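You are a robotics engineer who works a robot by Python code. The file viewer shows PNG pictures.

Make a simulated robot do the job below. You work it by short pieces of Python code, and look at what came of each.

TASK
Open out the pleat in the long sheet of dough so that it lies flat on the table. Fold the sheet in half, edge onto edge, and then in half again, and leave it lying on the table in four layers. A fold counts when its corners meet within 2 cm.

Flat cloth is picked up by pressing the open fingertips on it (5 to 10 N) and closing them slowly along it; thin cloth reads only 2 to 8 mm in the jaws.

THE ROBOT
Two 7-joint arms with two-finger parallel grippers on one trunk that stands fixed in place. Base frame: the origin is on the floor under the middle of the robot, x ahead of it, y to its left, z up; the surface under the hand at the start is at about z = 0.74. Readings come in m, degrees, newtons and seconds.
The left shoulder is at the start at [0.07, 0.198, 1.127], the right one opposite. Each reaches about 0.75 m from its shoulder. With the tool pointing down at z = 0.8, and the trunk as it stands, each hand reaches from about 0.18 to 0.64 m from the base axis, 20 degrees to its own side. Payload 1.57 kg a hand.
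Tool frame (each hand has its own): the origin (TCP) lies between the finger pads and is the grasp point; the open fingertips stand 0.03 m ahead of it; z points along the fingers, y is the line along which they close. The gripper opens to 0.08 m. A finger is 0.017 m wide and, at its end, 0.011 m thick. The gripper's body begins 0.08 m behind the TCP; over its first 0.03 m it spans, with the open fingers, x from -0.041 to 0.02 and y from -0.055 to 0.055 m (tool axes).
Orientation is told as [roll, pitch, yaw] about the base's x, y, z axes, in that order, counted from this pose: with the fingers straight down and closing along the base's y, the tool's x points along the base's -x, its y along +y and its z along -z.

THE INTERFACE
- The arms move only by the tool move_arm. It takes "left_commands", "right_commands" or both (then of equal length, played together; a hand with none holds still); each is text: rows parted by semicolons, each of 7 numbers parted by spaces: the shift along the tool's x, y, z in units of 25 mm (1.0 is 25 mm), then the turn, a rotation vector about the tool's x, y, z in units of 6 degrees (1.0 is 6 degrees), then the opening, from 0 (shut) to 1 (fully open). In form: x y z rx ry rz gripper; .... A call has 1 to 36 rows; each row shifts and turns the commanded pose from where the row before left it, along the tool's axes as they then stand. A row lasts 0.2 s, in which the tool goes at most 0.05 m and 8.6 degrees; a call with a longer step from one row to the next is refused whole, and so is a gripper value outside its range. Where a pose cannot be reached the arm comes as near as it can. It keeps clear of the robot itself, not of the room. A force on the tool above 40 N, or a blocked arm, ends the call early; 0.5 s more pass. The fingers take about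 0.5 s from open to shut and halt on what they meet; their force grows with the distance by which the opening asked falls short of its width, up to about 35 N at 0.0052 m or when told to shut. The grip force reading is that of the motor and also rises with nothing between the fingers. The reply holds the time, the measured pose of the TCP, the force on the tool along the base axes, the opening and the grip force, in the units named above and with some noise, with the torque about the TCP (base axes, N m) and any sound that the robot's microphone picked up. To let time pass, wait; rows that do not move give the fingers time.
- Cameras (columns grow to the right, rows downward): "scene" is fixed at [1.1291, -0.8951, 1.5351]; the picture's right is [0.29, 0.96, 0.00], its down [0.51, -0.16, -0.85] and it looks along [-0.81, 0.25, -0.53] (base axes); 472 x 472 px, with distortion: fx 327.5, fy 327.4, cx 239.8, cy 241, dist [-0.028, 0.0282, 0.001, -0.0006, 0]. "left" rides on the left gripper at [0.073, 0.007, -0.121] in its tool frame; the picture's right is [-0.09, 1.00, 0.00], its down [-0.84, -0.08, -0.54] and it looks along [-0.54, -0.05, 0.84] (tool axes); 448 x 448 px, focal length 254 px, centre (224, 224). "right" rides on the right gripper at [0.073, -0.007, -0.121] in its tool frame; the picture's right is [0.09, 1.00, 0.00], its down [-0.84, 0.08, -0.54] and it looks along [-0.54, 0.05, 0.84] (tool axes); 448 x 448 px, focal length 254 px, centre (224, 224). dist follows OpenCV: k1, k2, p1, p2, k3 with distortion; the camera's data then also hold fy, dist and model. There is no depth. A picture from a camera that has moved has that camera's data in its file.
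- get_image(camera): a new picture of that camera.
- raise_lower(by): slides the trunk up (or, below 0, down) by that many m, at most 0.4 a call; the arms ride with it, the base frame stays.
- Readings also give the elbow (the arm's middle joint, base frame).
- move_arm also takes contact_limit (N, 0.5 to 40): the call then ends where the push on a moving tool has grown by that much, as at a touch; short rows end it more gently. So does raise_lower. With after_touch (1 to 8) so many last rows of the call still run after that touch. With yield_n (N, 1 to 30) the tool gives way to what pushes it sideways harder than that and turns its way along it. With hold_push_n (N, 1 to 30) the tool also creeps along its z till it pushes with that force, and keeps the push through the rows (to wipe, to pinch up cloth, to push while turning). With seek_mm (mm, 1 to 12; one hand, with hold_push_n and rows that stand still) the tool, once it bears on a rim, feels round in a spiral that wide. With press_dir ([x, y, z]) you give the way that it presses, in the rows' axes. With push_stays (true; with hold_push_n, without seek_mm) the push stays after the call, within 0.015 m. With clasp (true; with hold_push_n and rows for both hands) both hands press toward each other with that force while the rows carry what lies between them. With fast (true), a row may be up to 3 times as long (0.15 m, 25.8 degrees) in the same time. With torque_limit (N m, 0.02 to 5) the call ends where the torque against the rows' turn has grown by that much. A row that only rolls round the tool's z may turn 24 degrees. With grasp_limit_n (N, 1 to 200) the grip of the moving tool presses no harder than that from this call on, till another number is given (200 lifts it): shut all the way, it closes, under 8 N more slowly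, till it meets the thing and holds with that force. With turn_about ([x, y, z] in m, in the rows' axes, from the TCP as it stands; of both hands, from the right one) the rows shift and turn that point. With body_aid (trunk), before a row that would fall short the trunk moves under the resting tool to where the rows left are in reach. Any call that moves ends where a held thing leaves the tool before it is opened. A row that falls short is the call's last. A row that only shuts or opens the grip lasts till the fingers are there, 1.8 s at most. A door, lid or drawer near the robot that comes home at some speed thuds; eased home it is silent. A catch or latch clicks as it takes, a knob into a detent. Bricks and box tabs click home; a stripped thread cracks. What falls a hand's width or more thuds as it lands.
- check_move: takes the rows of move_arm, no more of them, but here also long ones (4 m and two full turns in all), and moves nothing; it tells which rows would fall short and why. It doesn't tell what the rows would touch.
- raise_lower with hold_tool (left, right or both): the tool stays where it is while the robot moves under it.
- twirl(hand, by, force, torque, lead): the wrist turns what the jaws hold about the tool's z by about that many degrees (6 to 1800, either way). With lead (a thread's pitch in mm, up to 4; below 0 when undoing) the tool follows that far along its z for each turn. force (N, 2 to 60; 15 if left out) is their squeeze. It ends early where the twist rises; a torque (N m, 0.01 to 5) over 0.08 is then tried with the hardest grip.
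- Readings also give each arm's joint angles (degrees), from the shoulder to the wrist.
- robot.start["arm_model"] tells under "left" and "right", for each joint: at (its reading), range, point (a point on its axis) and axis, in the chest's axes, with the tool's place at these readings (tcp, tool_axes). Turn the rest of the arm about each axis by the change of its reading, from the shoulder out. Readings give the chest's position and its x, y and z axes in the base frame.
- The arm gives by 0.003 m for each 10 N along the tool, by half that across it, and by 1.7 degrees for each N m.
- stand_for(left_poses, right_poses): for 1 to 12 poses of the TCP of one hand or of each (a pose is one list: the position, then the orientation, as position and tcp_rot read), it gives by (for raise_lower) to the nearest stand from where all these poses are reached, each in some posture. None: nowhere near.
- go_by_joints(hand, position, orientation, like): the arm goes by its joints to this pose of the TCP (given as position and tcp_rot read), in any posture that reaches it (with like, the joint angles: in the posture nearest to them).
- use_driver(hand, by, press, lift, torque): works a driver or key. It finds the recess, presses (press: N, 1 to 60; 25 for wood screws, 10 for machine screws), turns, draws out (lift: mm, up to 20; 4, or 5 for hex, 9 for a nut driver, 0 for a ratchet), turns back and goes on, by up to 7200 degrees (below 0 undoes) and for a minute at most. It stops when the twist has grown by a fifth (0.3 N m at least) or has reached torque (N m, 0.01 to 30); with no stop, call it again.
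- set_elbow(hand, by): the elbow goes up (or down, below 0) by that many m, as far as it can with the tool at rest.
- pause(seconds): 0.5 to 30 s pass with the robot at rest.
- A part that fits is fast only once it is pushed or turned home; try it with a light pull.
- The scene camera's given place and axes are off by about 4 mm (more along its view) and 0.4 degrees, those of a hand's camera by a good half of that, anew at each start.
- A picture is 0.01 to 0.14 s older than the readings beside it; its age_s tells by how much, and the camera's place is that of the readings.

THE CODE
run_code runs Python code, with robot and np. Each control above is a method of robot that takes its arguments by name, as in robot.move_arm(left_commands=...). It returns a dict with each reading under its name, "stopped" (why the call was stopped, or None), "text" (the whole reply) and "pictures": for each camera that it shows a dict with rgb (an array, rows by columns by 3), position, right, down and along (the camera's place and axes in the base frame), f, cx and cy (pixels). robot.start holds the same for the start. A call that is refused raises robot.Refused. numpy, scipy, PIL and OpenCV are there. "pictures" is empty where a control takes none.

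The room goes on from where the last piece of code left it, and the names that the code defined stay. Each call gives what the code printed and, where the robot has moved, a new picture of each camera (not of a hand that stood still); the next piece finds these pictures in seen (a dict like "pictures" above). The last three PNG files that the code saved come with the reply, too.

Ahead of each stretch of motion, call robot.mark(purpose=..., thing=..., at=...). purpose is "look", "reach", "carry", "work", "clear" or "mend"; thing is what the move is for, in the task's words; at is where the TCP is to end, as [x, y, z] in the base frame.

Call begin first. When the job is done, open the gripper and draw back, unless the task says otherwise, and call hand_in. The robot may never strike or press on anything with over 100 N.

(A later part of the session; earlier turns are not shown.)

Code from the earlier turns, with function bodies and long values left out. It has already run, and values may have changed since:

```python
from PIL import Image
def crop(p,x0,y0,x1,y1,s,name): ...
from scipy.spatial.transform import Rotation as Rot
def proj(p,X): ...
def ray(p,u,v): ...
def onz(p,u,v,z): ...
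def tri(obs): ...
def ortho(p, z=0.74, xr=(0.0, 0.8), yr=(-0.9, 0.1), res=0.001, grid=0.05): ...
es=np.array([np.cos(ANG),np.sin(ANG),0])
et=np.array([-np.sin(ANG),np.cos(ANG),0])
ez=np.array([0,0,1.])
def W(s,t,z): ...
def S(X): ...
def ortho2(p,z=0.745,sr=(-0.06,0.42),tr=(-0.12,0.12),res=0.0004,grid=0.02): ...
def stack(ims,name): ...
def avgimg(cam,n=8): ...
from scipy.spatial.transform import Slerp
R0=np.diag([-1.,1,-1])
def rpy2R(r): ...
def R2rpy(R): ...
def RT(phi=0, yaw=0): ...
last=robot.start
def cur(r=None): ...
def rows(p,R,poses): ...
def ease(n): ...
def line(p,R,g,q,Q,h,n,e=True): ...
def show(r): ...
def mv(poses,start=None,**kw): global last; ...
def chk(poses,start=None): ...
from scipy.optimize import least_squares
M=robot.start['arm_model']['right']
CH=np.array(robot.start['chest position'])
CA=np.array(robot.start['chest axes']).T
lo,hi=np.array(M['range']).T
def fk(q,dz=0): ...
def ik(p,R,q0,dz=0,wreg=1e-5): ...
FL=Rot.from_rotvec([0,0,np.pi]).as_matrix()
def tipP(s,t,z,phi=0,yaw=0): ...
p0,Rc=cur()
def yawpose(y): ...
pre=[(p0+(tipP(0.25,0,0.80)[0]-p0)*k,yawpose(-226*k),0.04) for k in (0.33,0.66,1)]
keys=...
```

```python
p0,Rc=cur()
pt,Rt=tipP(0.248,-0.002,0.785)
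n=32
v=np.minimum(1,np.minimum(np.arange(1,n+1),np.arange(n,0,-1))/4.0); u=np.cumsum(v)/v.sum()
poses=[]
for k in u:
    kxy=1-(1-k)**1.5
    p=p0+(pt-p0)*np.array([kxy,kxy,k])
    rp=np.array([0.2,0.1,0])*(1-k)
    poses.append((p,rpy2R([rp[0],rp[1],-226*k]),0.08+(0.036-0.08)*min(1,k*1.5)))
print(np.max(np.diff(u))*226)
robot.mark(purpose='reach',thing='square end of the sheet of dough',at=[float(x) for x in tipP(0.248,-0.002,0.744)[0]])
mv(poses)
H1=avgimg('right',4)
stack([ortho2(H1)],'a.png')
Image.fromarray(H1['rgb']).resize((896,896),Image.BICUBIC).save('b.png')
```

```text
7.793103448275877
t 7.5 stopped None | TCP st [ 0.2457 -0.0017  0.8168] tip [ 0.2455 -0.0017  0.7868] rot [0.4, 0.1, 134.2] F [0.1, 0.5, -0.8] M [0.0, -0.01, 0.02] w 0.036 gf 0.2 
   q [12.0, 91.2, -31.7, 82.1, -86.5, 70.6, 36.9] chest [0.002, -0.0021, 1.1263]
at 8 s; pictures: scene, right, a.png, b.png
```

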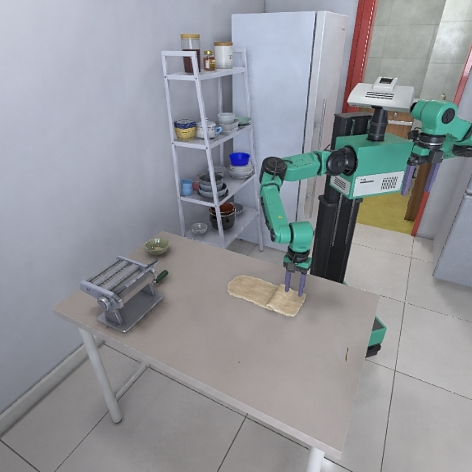

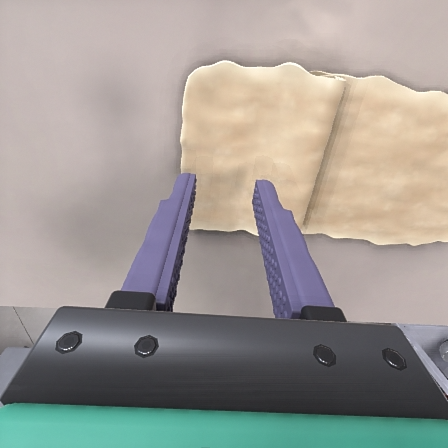

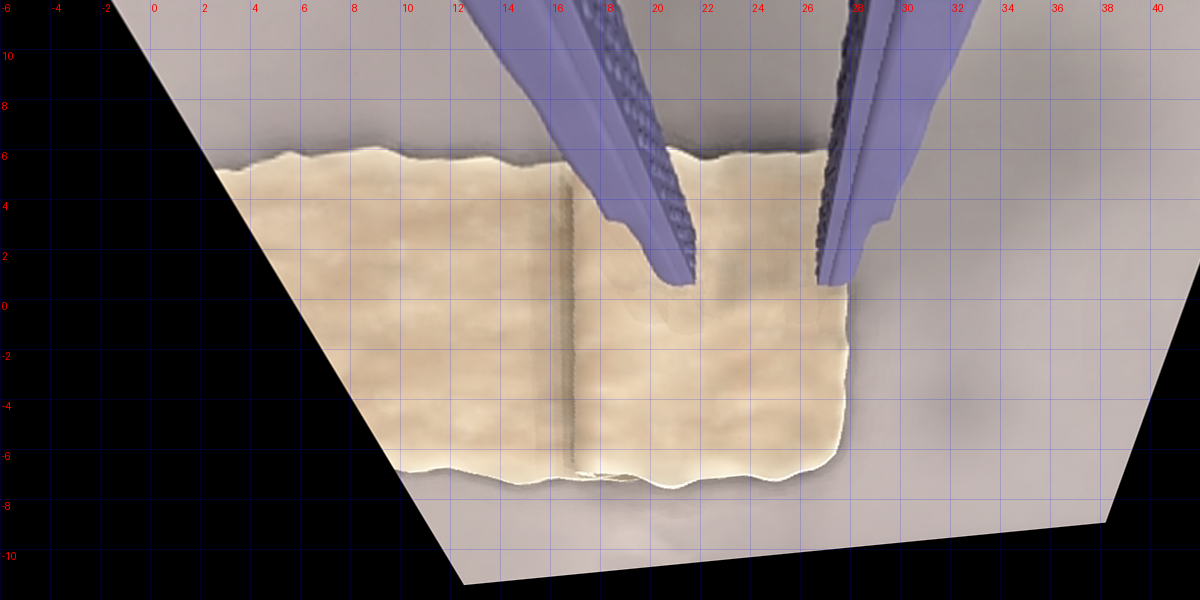

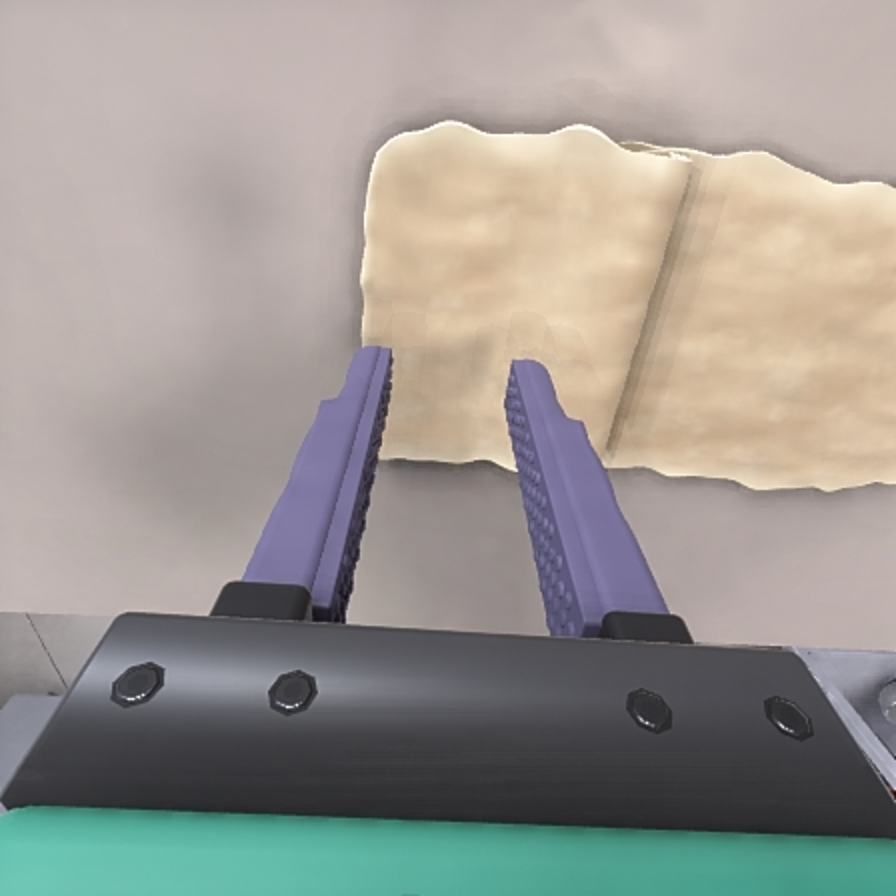

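```python
p0,Rc=cur()
pa,Ra=tipP(0.252,-0.006,0.757)
pb,_=tipP(0.252,-0.006,0.733)
poses=line(p0,Rc,0.036,pa,Ra,0.036,6,False)+line(pa,Ra,0.036,pb,Ra,0.036,12,False)
r=mv(poses,contact_limit=3)
print(r['text'])
```

```text
t 11.0 stopped stopped in row 15 (right hand): the force on the tool changed by as much as was asked; the commanded pose now lies on the row's line, as far along as the tool got | TCP st [ 0.2533 -0.0048  0.7752] tip [ 0.2535 -0.0049  0.7452] rot [-0.4, 0.2, 134.1] F [-1.2, 1.2, 1.5] M [0.01, 0.02, -0.04] w 0.036 gf 0.0 
   q [13.0, 82.3, -31.8, 76.6, -93.2, 69.7, 35.9] chest [0.0018, -0.0016, 1.1263]
time_s: 11.0
left_position: [0.3823, -0.0768, 1.1431]
left_tcp_rot: [0.2, 0.1, 0.0]
left_ft_force: [0.0, 0.5, 0.9]
left_moment: [0.0, 0.02, -0.01]
left_width: 0.08
left_gripper_force: 0.0
left_joint angles: [113.1, 2.3, -68.9, 83.3, 112.2, -112.9, 89.9]
left_elbow: [0.2971, 0.1805, 1.2345]
right_position: [0.3755, -0.4625, 0.7752]
right_tcp_rot: [-0.4, 0.2, 134.1]
right_ft_force: [-1.2, 1.2, 1.5]
right_moment: [0.01, 0.02, -0.04]
right_width: 0.036
right_gripper_force: 0.0
right_joint angles: [13.0, 82.3, -31.8, 76.6, -93.2, 69.7, 35.9]
right_elbow: [0.104, -0.4406, 1.0833]
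right joints allow a turn about the tool's z of: [130.0, -200.0]
trunk travel left (down, up): [-0.7, 0.24]
chest position: [0.0018, -0.0016, 1.1263]
chest axes: [[1.0, 0.0, -0.0019], [0.0, 1.0, 0.0014], [0.0019, -0.0014, 1.0]]
stopped in row 15 (right hand): the force on the tool changed by as much as was asked; the commanded pose now lies on the row's line, as far along as the tool got
at 11 s; pictures: scene, right
```

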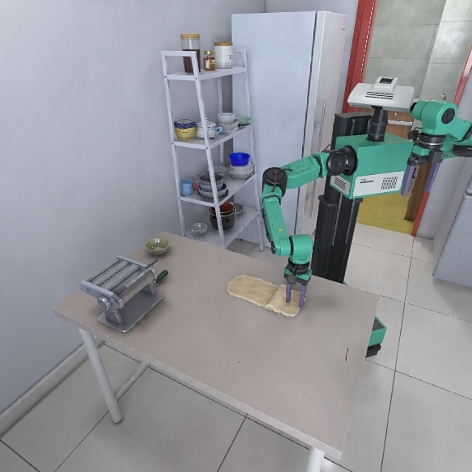

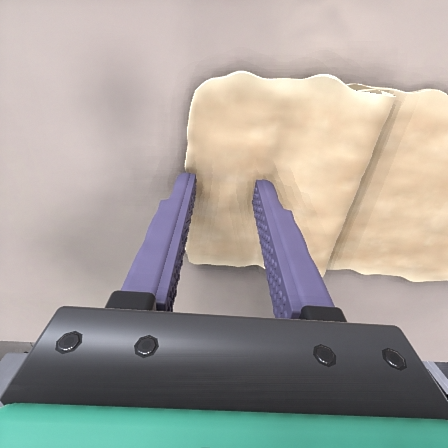

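```python
p0,Rc=cur()
gs=[0.036]*3+list(np.linspace(0.036,0,13)[1:])+[0]*3
r=mv([(p0,Rc,g) for g in gs],hold_push_n=7,grasp_limit_n=20)
H=avgimg('right',3);Sc=avgimg('scene',4)
crop(H,120,40,400,320,3,'a.png')
crop(Sc,215,255,335,335,8,'b.png')
```

```text
t 14.9 stopped None | TCP st [ 0.252  -0.0048  0.7747] tip [ 0.2522 -0.0048  0.7447] rot [-0.4, 0.0, 133.7] F [-0.7, -0.9, 6.7] M [-0.02, 0.05, -0.03] w 0.0066 gf 20.0 
   q [12.9, 82.1, -31.8, 76.0, -92.9, 69.6, 35.8] chest [0.0011, -0.0012, 1.1263]
at 15 s; pictures: scene, right, a.png, b.png
```

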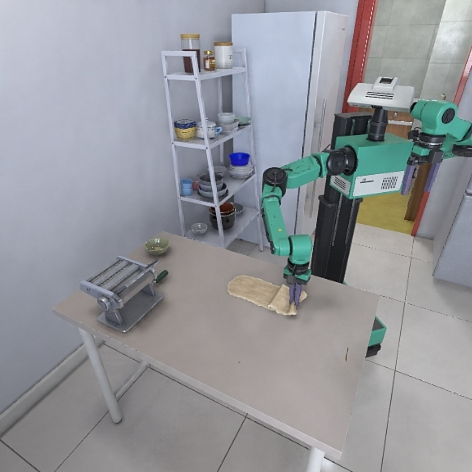

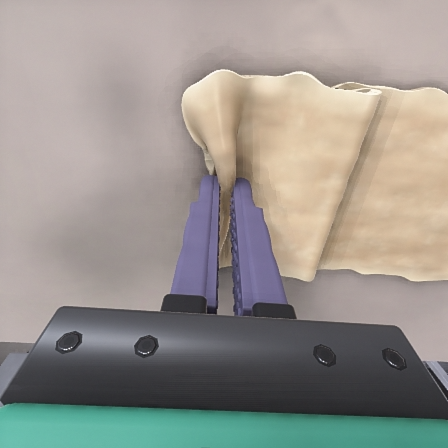

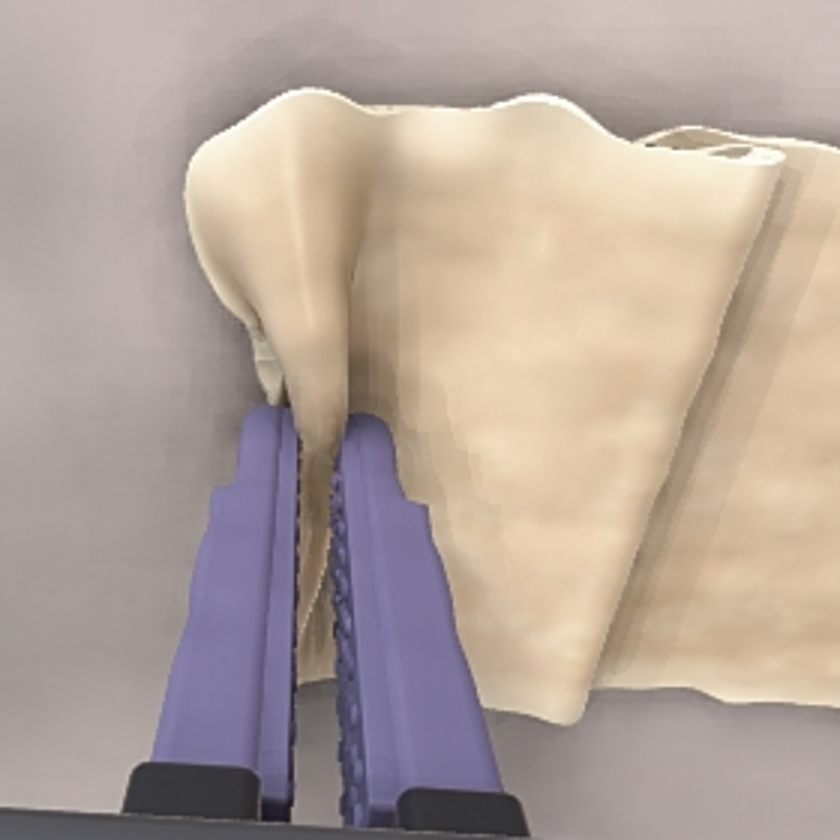

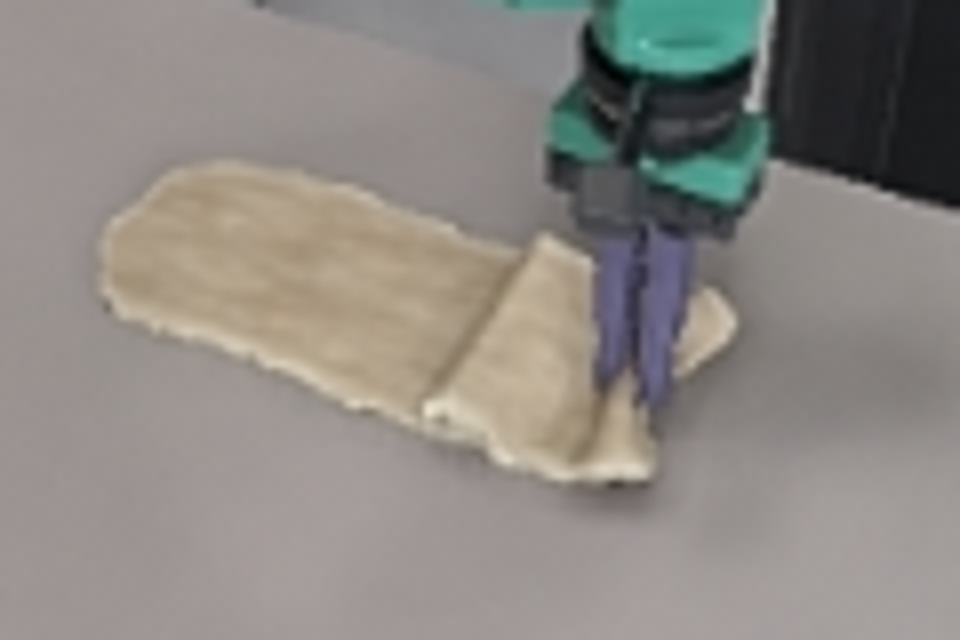

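```python
from scipy.interpolate import CubicSpline, PchipInterpolator
def curve(keys,n,start=None,e=True):
    # keys: (s,t,z,phi,yaw,g) of the fingertips; smooth path from the present pose
    K=np.array(keys,float)
    d=np.r_[0,np.cumsum(np.maximum(np.linalg.norm(np.diff(K[:,:3],axis=0),axis=1),np.abs(np.diff(K[:,3]))*0.002))]; d/=d[-1]
    f=PchipInterpolator(d,K)
    u=ease(n) if e else np.arange(1,n+1)/n
    return [(*tipP(*f(k)[:5]),float(f(k)[5])) for k in u]
def state(r=None):
    p,R=cur(r); tip=S(p+0.03*R[:,2]); z=R[:,2]
    return [tip[0],tip[1],tip[2],np.degrees(np.arctan2(-z@es,-z[2])),0]
st=state()
keys=[(*st,0),(0.258,-0.005,0.765,0,0,0),(0.28,-0.005,0.785,0,0,0),(0.305,-0.005,0.782,0,0,0),(0.326,-0.005,0.762,0,0,0)]
robot.mark(purpose='work',thing='pleat in the sheet of dough',at=[float(x) for x in tipP(0.33,-0.005,0.75)[0]])
r=mv(curve(keys,16))
H=avgimg('right',3);Sc=avgimg('scene',4)
stack([ortho2(H),ortho2(Sc)],'a.png')
crop(Sc,215,255,345,345,8,'b.png')
```

```text
t 18.7 stopped None | TCP st [ 0.3275 -0.0045  0.7886] tip [ 0.3275 -0.0045  0.7586] rot [0.1, 0.0, 134.1] F [-0.2, -0.2, -0.9] M [-0.02, -0.03, -0.01] w 0.0066 gf 19.7 
   q [28.5, 67.8, -32.2, 74.5, -108.5, 83.2, 42.7] chest [0.0025, -0.0023, 1.1253]
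at 19 s; pictures: scene, right, a.png, b.png
```

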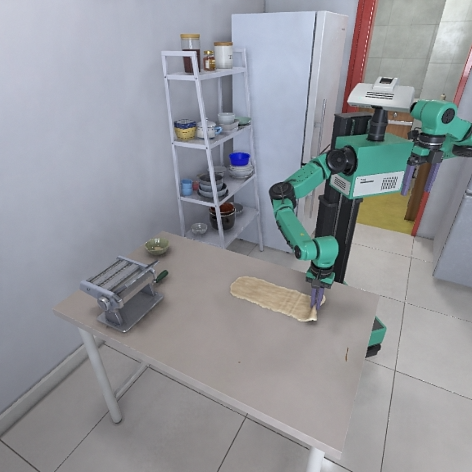

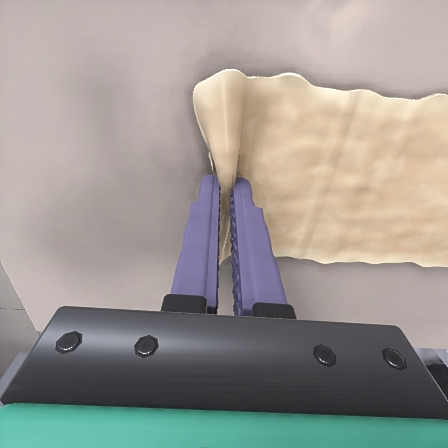

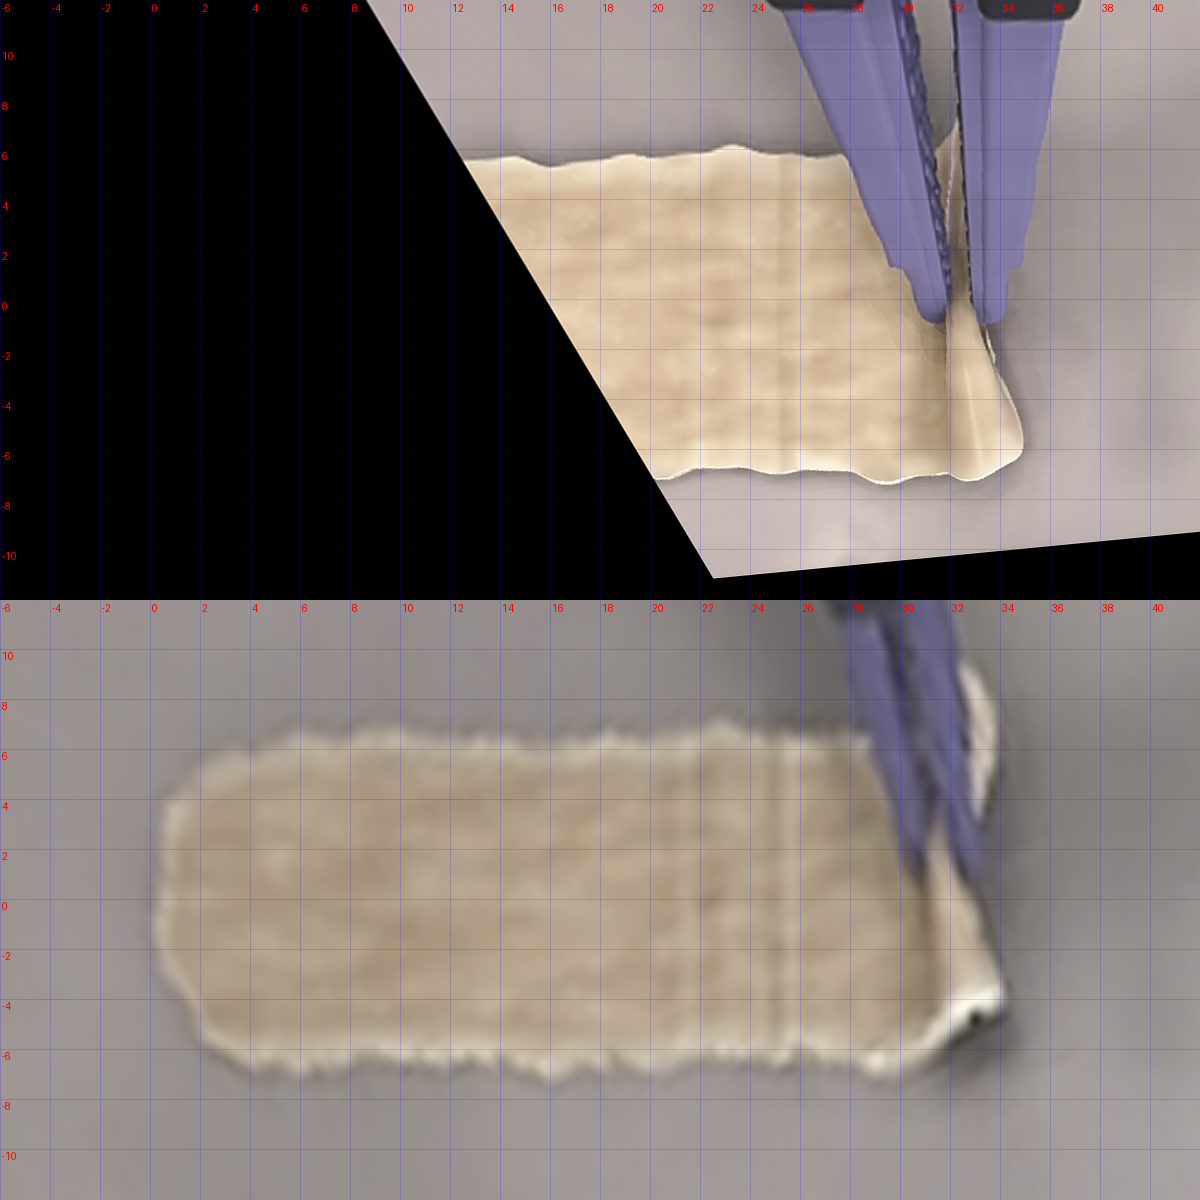

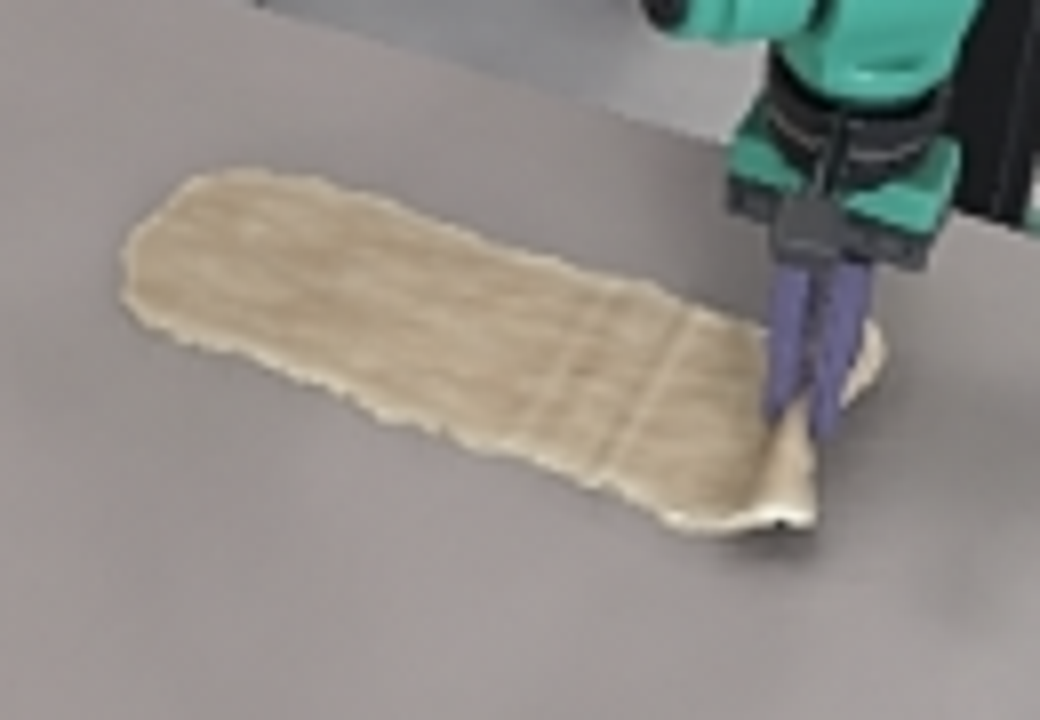

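```python
st=state()
robot.mark(purpose='clear',thing='square end of the sheet of dough',at=[float(x) for x in tipP(0.30,-0.005,0.83)[0]])
poses=[(*tipP(0.329,-0.005,0.757),0.0),(*tipP(0.331,-0.005,0.757),0.014),(*tipP(0.335,-0.005,0.758),0.026),(*tipP(0.339,-0.005,0.761),0.038),(*tipP(0.341,-0.005,0.766),0.046)]
poses+=curve([(0.341,-0.005,0.766,0,0,0.046),(0.338,-0.005,0.795,0,0,0.046),(0.30,-0.005,0.83,0,0,0.046)],7)
r=mv(poses)
H=avgimg('right',3);Sc=avgimg('scene',4)
stack([ortho2(H),ortho2(Sc)],'a.png')
crop(Sc,215,255,345,345,8,'b.png')
```

```text
t 21.6 stopped None | TCP st [ 0.3008 -0.0071  0.8594] tip [ 0.3009 -0.0071  0.8294] rot [-0.2, 0.0, 134.1] F [-0.5, -0.7, -0.2] M [-0.02, -0.03, 0.0] w 0.0463 gf 0.0 
   q [28.8, 78.1, -28.5, 80.4, -100.4, 88.9, 42.1] chest [0.0024, -0.0022, 1.1253]
at 22 s; pictures: scene, right, a.png, b.png
```

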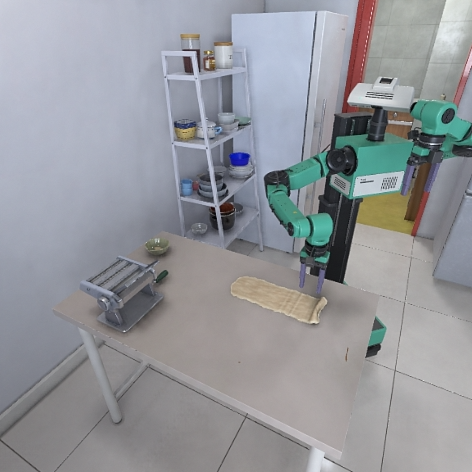

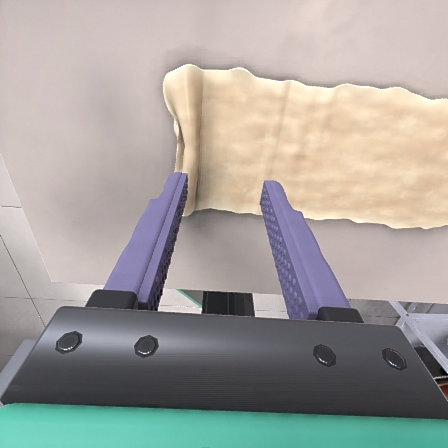

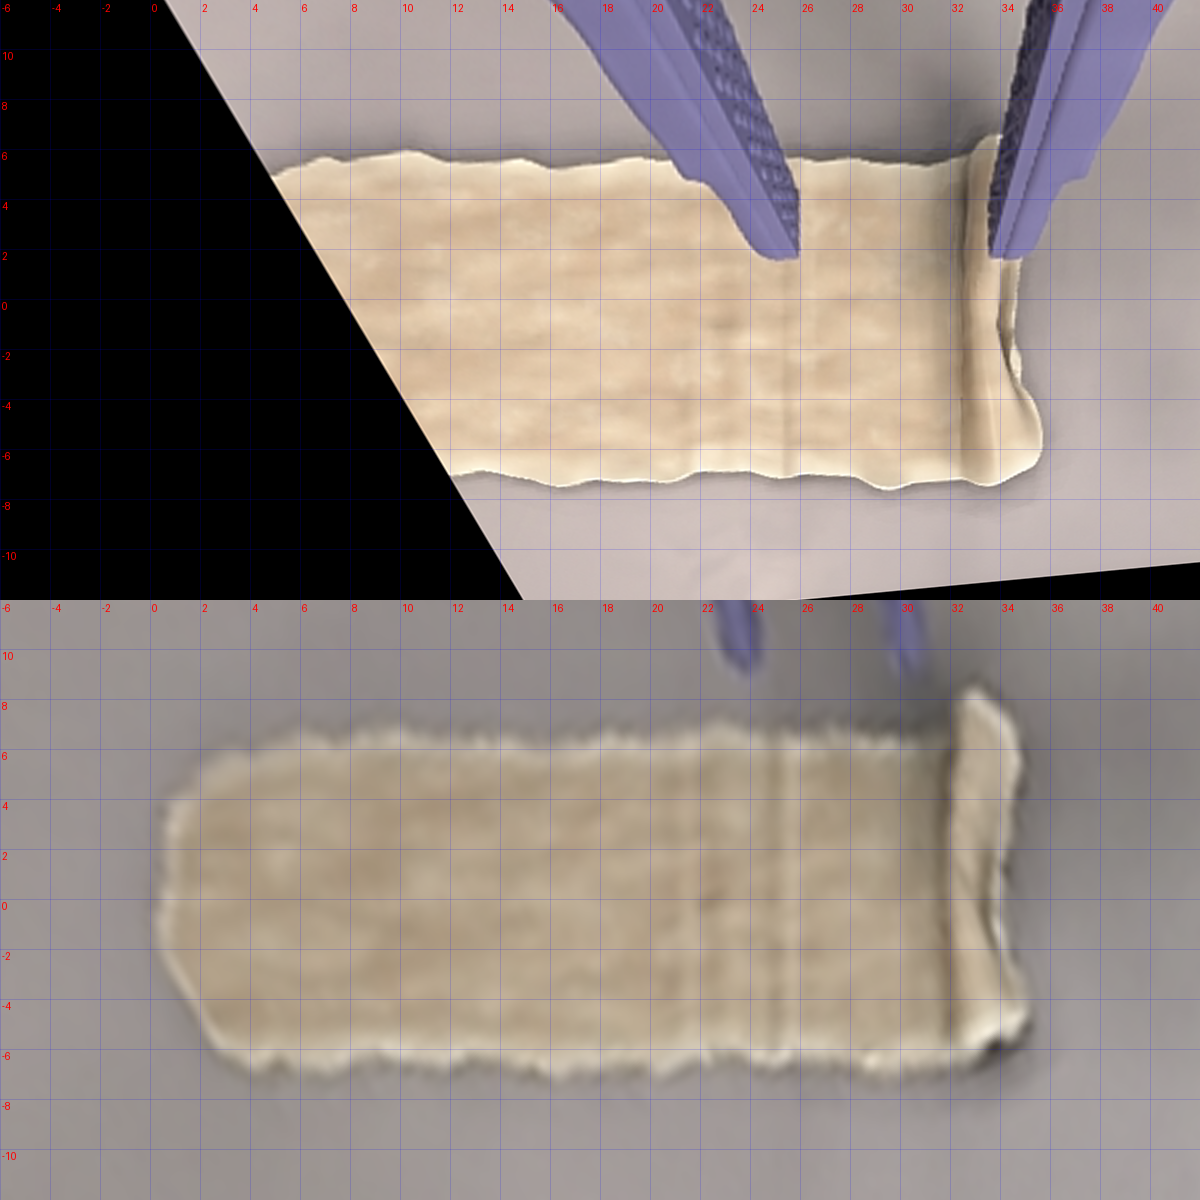

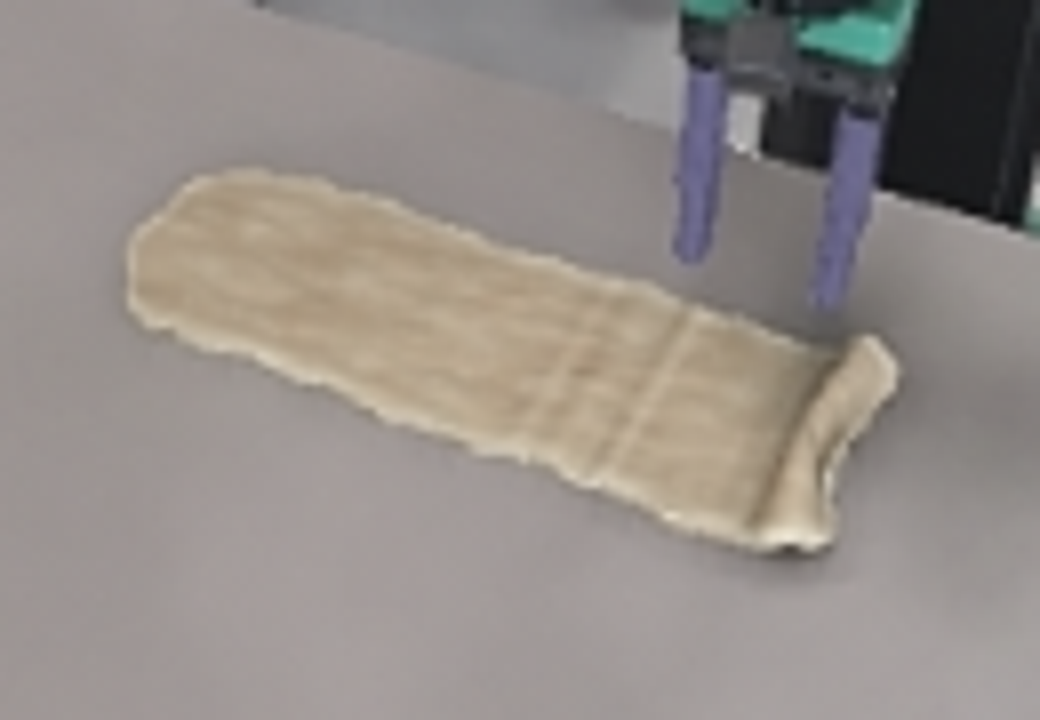

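```python
H2=avgimg('right',8);Sc2=avgimg('scene',12)
crop(H2,140,50,260,230,6,'a.png')
crop(Sc2,295,288,335,330,20,'b.png')
print(H2['position'],S(H2['position']),S(Sc2['position']))
```

```text
[ 0.4664 -0.4784  0.9815] [ 0.30760902 -0.07935496  0.9815    ] [ 0.49485136 -0.83945396  1.5351    ]
at 22 s; pictures: a.png, b.png
```

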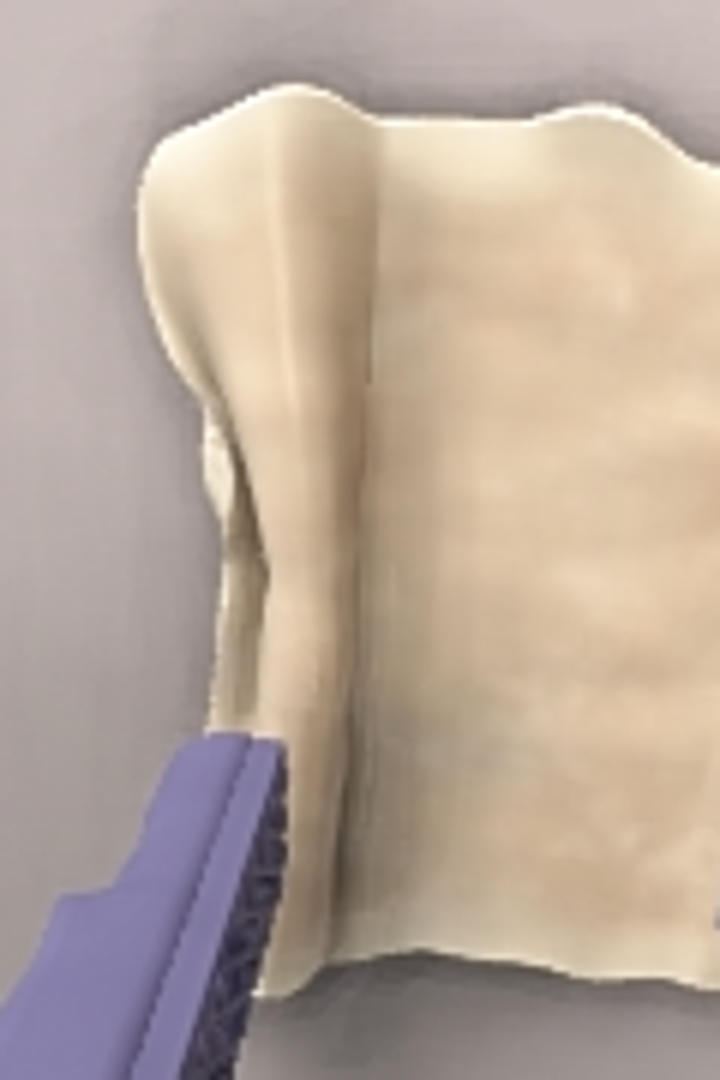

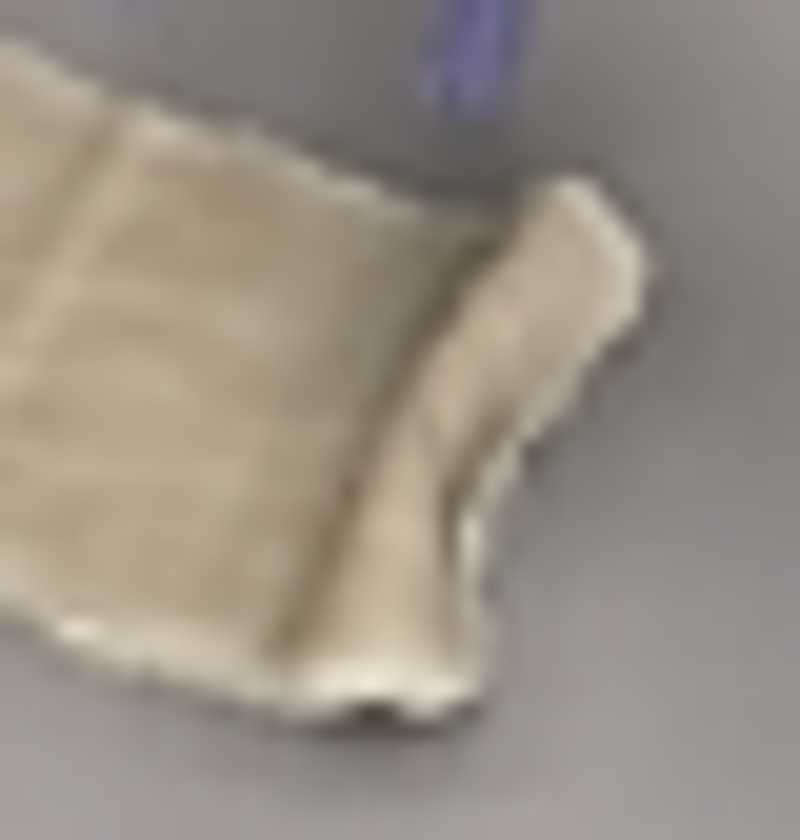

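```python
st=state()
robot.mark(purpose='mend',thing='ridge left by the pinch at the end of the sheet of dough',at=[float(x) for x in tipP(0.332,-0.006,0.745)[0]])
poses=curve([(*st,0.046),(0.325,-0.006,0.795,0,0,0.028),(0.3315,-0.006,0.77,0,0,0.022),(0.3315,-0.006,0.752,0,0,0.022)],10)
r=mv(poses)
H=avgimg('right',4)
crop(H,140,50,300,270,4,'a.png')
```

```text
t 24.0 stopped None | TCP st [ 0.3293 -0.0041  0.7829] tip [ 0.3292 -0.004   0.7529] rot [0.2, -0.2, 134.1] F [0.2, 0.3, -0.1] M [-0.02, -0.01, -0.02] w 0.0222 gf 0.0 
   q [29.5, 66.6, -33.2, 73.1, -109.2, 82.9, 42.5] chest [0.0026, -0.0021, 1.1253]
at 24 s; pictures: scene, right, a.png
```

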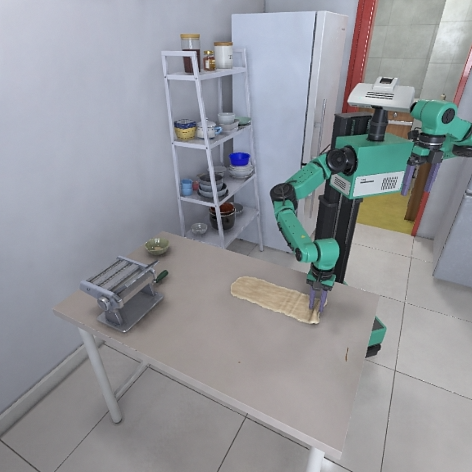

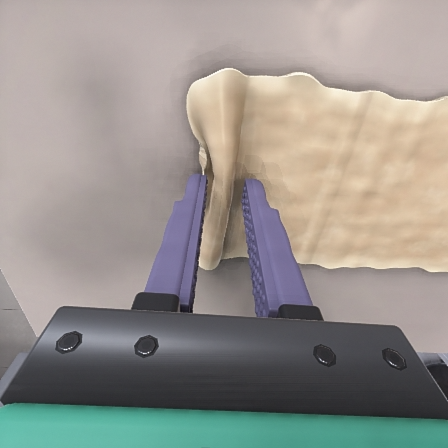

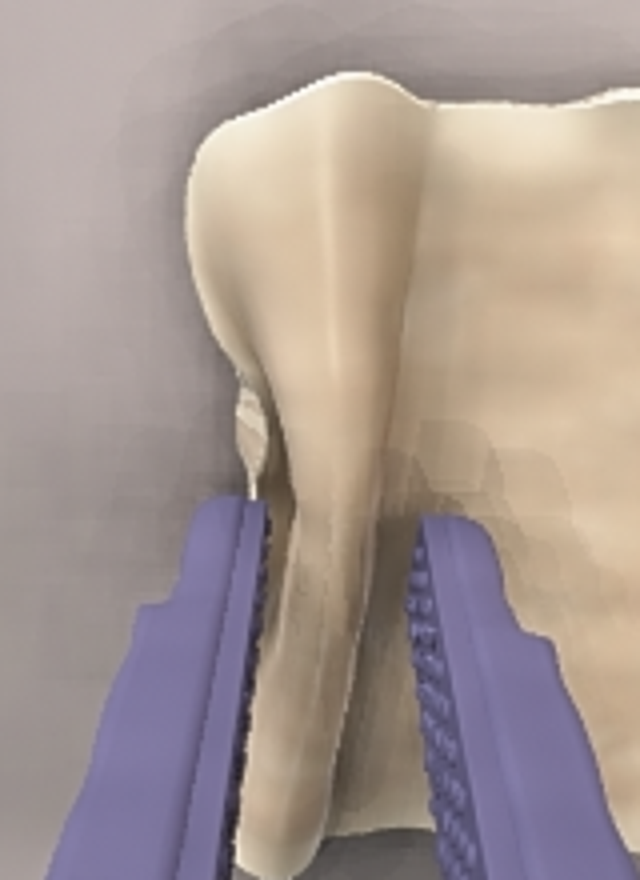

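```python
p0,Rc=cur()
pa,Ra=tipP(0.3298,-0.005,0.7465)
r=mv([(p0,Rc,0.017),(p0*0.7+pa*0.3,Ra,0.0115),(p0*0.3+pa*0.7,Ra,0.0115),(pa,Ra,0.0115)])
p0,Rc=cur()
gs=[0.0115]*4+list(np.linspace(0.0115,0.042,11)[1:])+[0.042]*2
poses=[(p0+es*(g-0.0115)/2,Rc,g) for g in gs]
r=mv(poses,hold_push_n=6)
H=avgimg('right',4);Sc=avgimg('scene',4)
crop(H,120,40,400,320,3,'a.png')
crop(Sc,215,255,345,345,8,'b.png')
```

```text
t 25.3 stopped None | TCP st [ 0.3301 -0.0039  0.7787] tip [ 0.3301 -0.0039  0.7487] rot [0.0, 0.1, 134.2] F [-0.2, -0.4, 0.3] M [0.0, -0.01, -0.01] w 0.0113 gf 0.2 
   q [29.1, 66.2, -33.4, 72.6, -109.4, 81.9, 42.4] chest [0.0026, -0.002, 1.1253]
t 28.7 stopped None | TCP st [ 0.3439 -0.0054  0.7739] tip [ 0.3437 -0.0055  0.7439] rot [0.3, 0.2, 134.0] F [-2.7, -0.6, 5.8] M [-0.07, 0.11, -0.01] w 0.0418 gf 0.0 
   q [32.2, 62.7, -34.6, 70.4, -112.3, 83.2, 43.0] chest [0.0015, -0.0016, 1.1271]
at 29 s; pictures: scene, right, a.png, b.png
```

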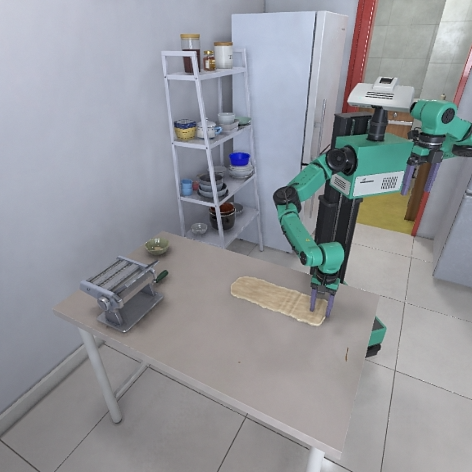

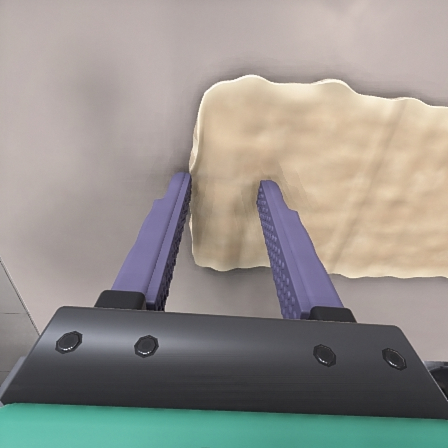

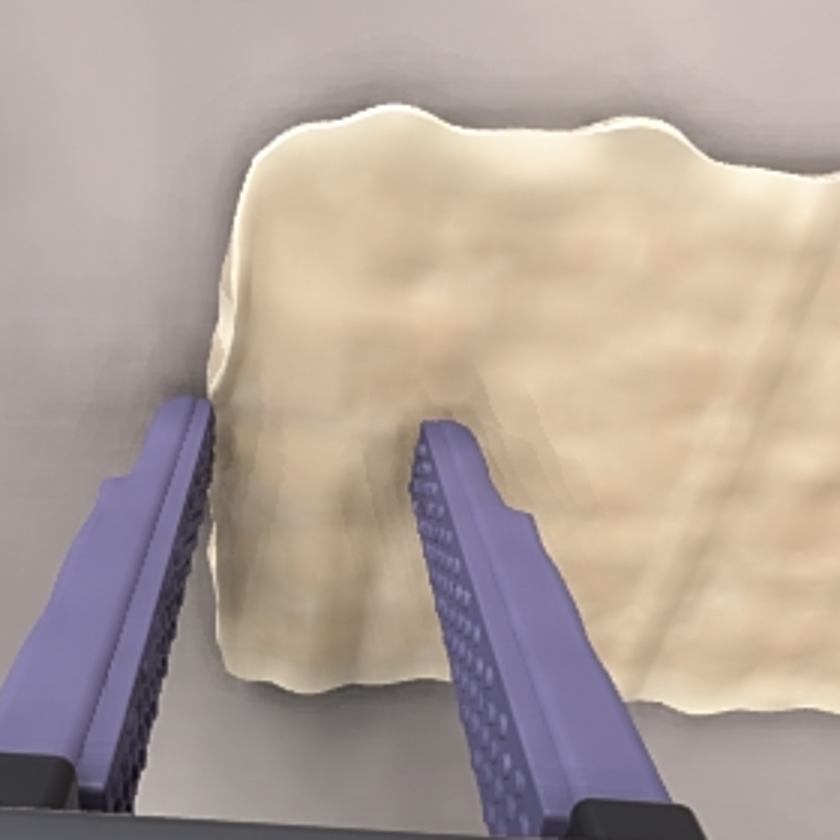

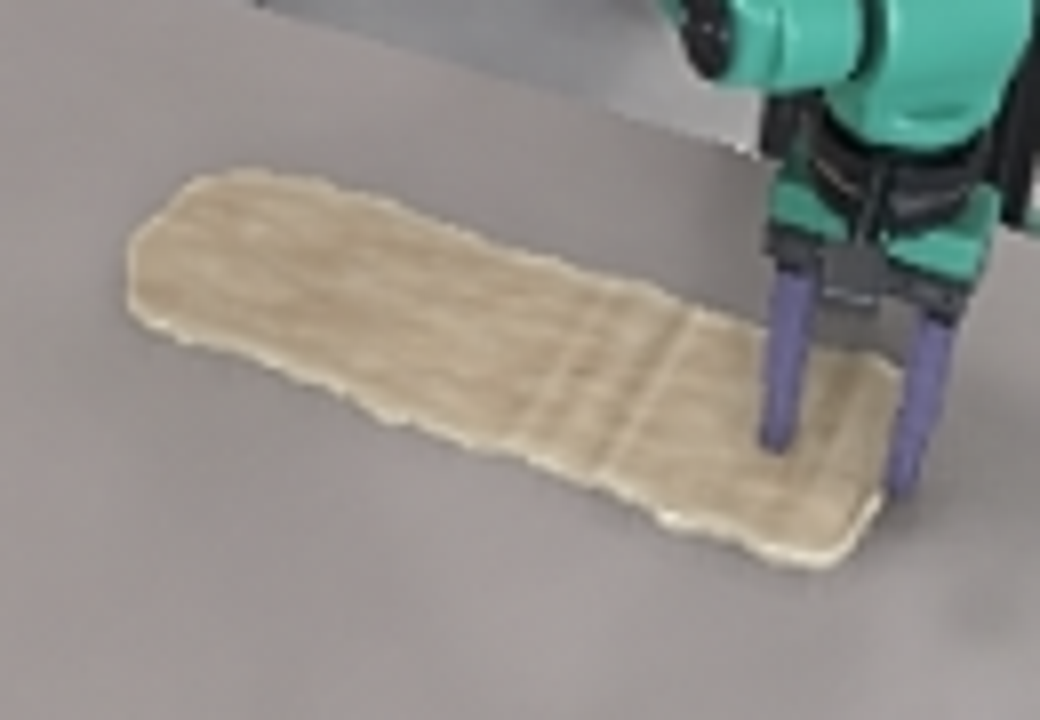

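```python
st=state()
robot.mark(purpose='clear',thing='square end of the sheet of dough',at=[float(x) for x in tipP(0.25,-0.006,0.835)[0]])
poses=curve([(*st,0.042),(0.343,-0.006,0.765,0,0,0.042),(0.32,-0.006,0.805,0,0,0.042),(0.25,-0.006,0.835,0,0,0.042)],10)
r=mv(poses)
H3=avgimg('right',4);Sc3=avgimg('scene',8)
stack([ortho2(H3),ortho2(Sc3)],'a.png')
crop(Sc3,215,255,345,345,8,'b.png')
crop(H3,70,50,270,240,5,'c.png')
```

```text
t 31.1 stopped None | TCP st [ 0.253  -0.0062  0.8632] tip [ 0.2531 -0.0061  0.8332] rot [-0.1, -0.1, 134.0] F [-0.5, -0.9, -0.3] M [-0.01, 0.02, 0.0] w 0.0418 gf 0.1 
   q [19.4, 92.4, -31.6, 82.4, -86.0, 78.1, 36.9] chest [0.002, -0.0033, 1.1266]
at 31 s; pictures: scene, right, a.png, b.png, c.png
```

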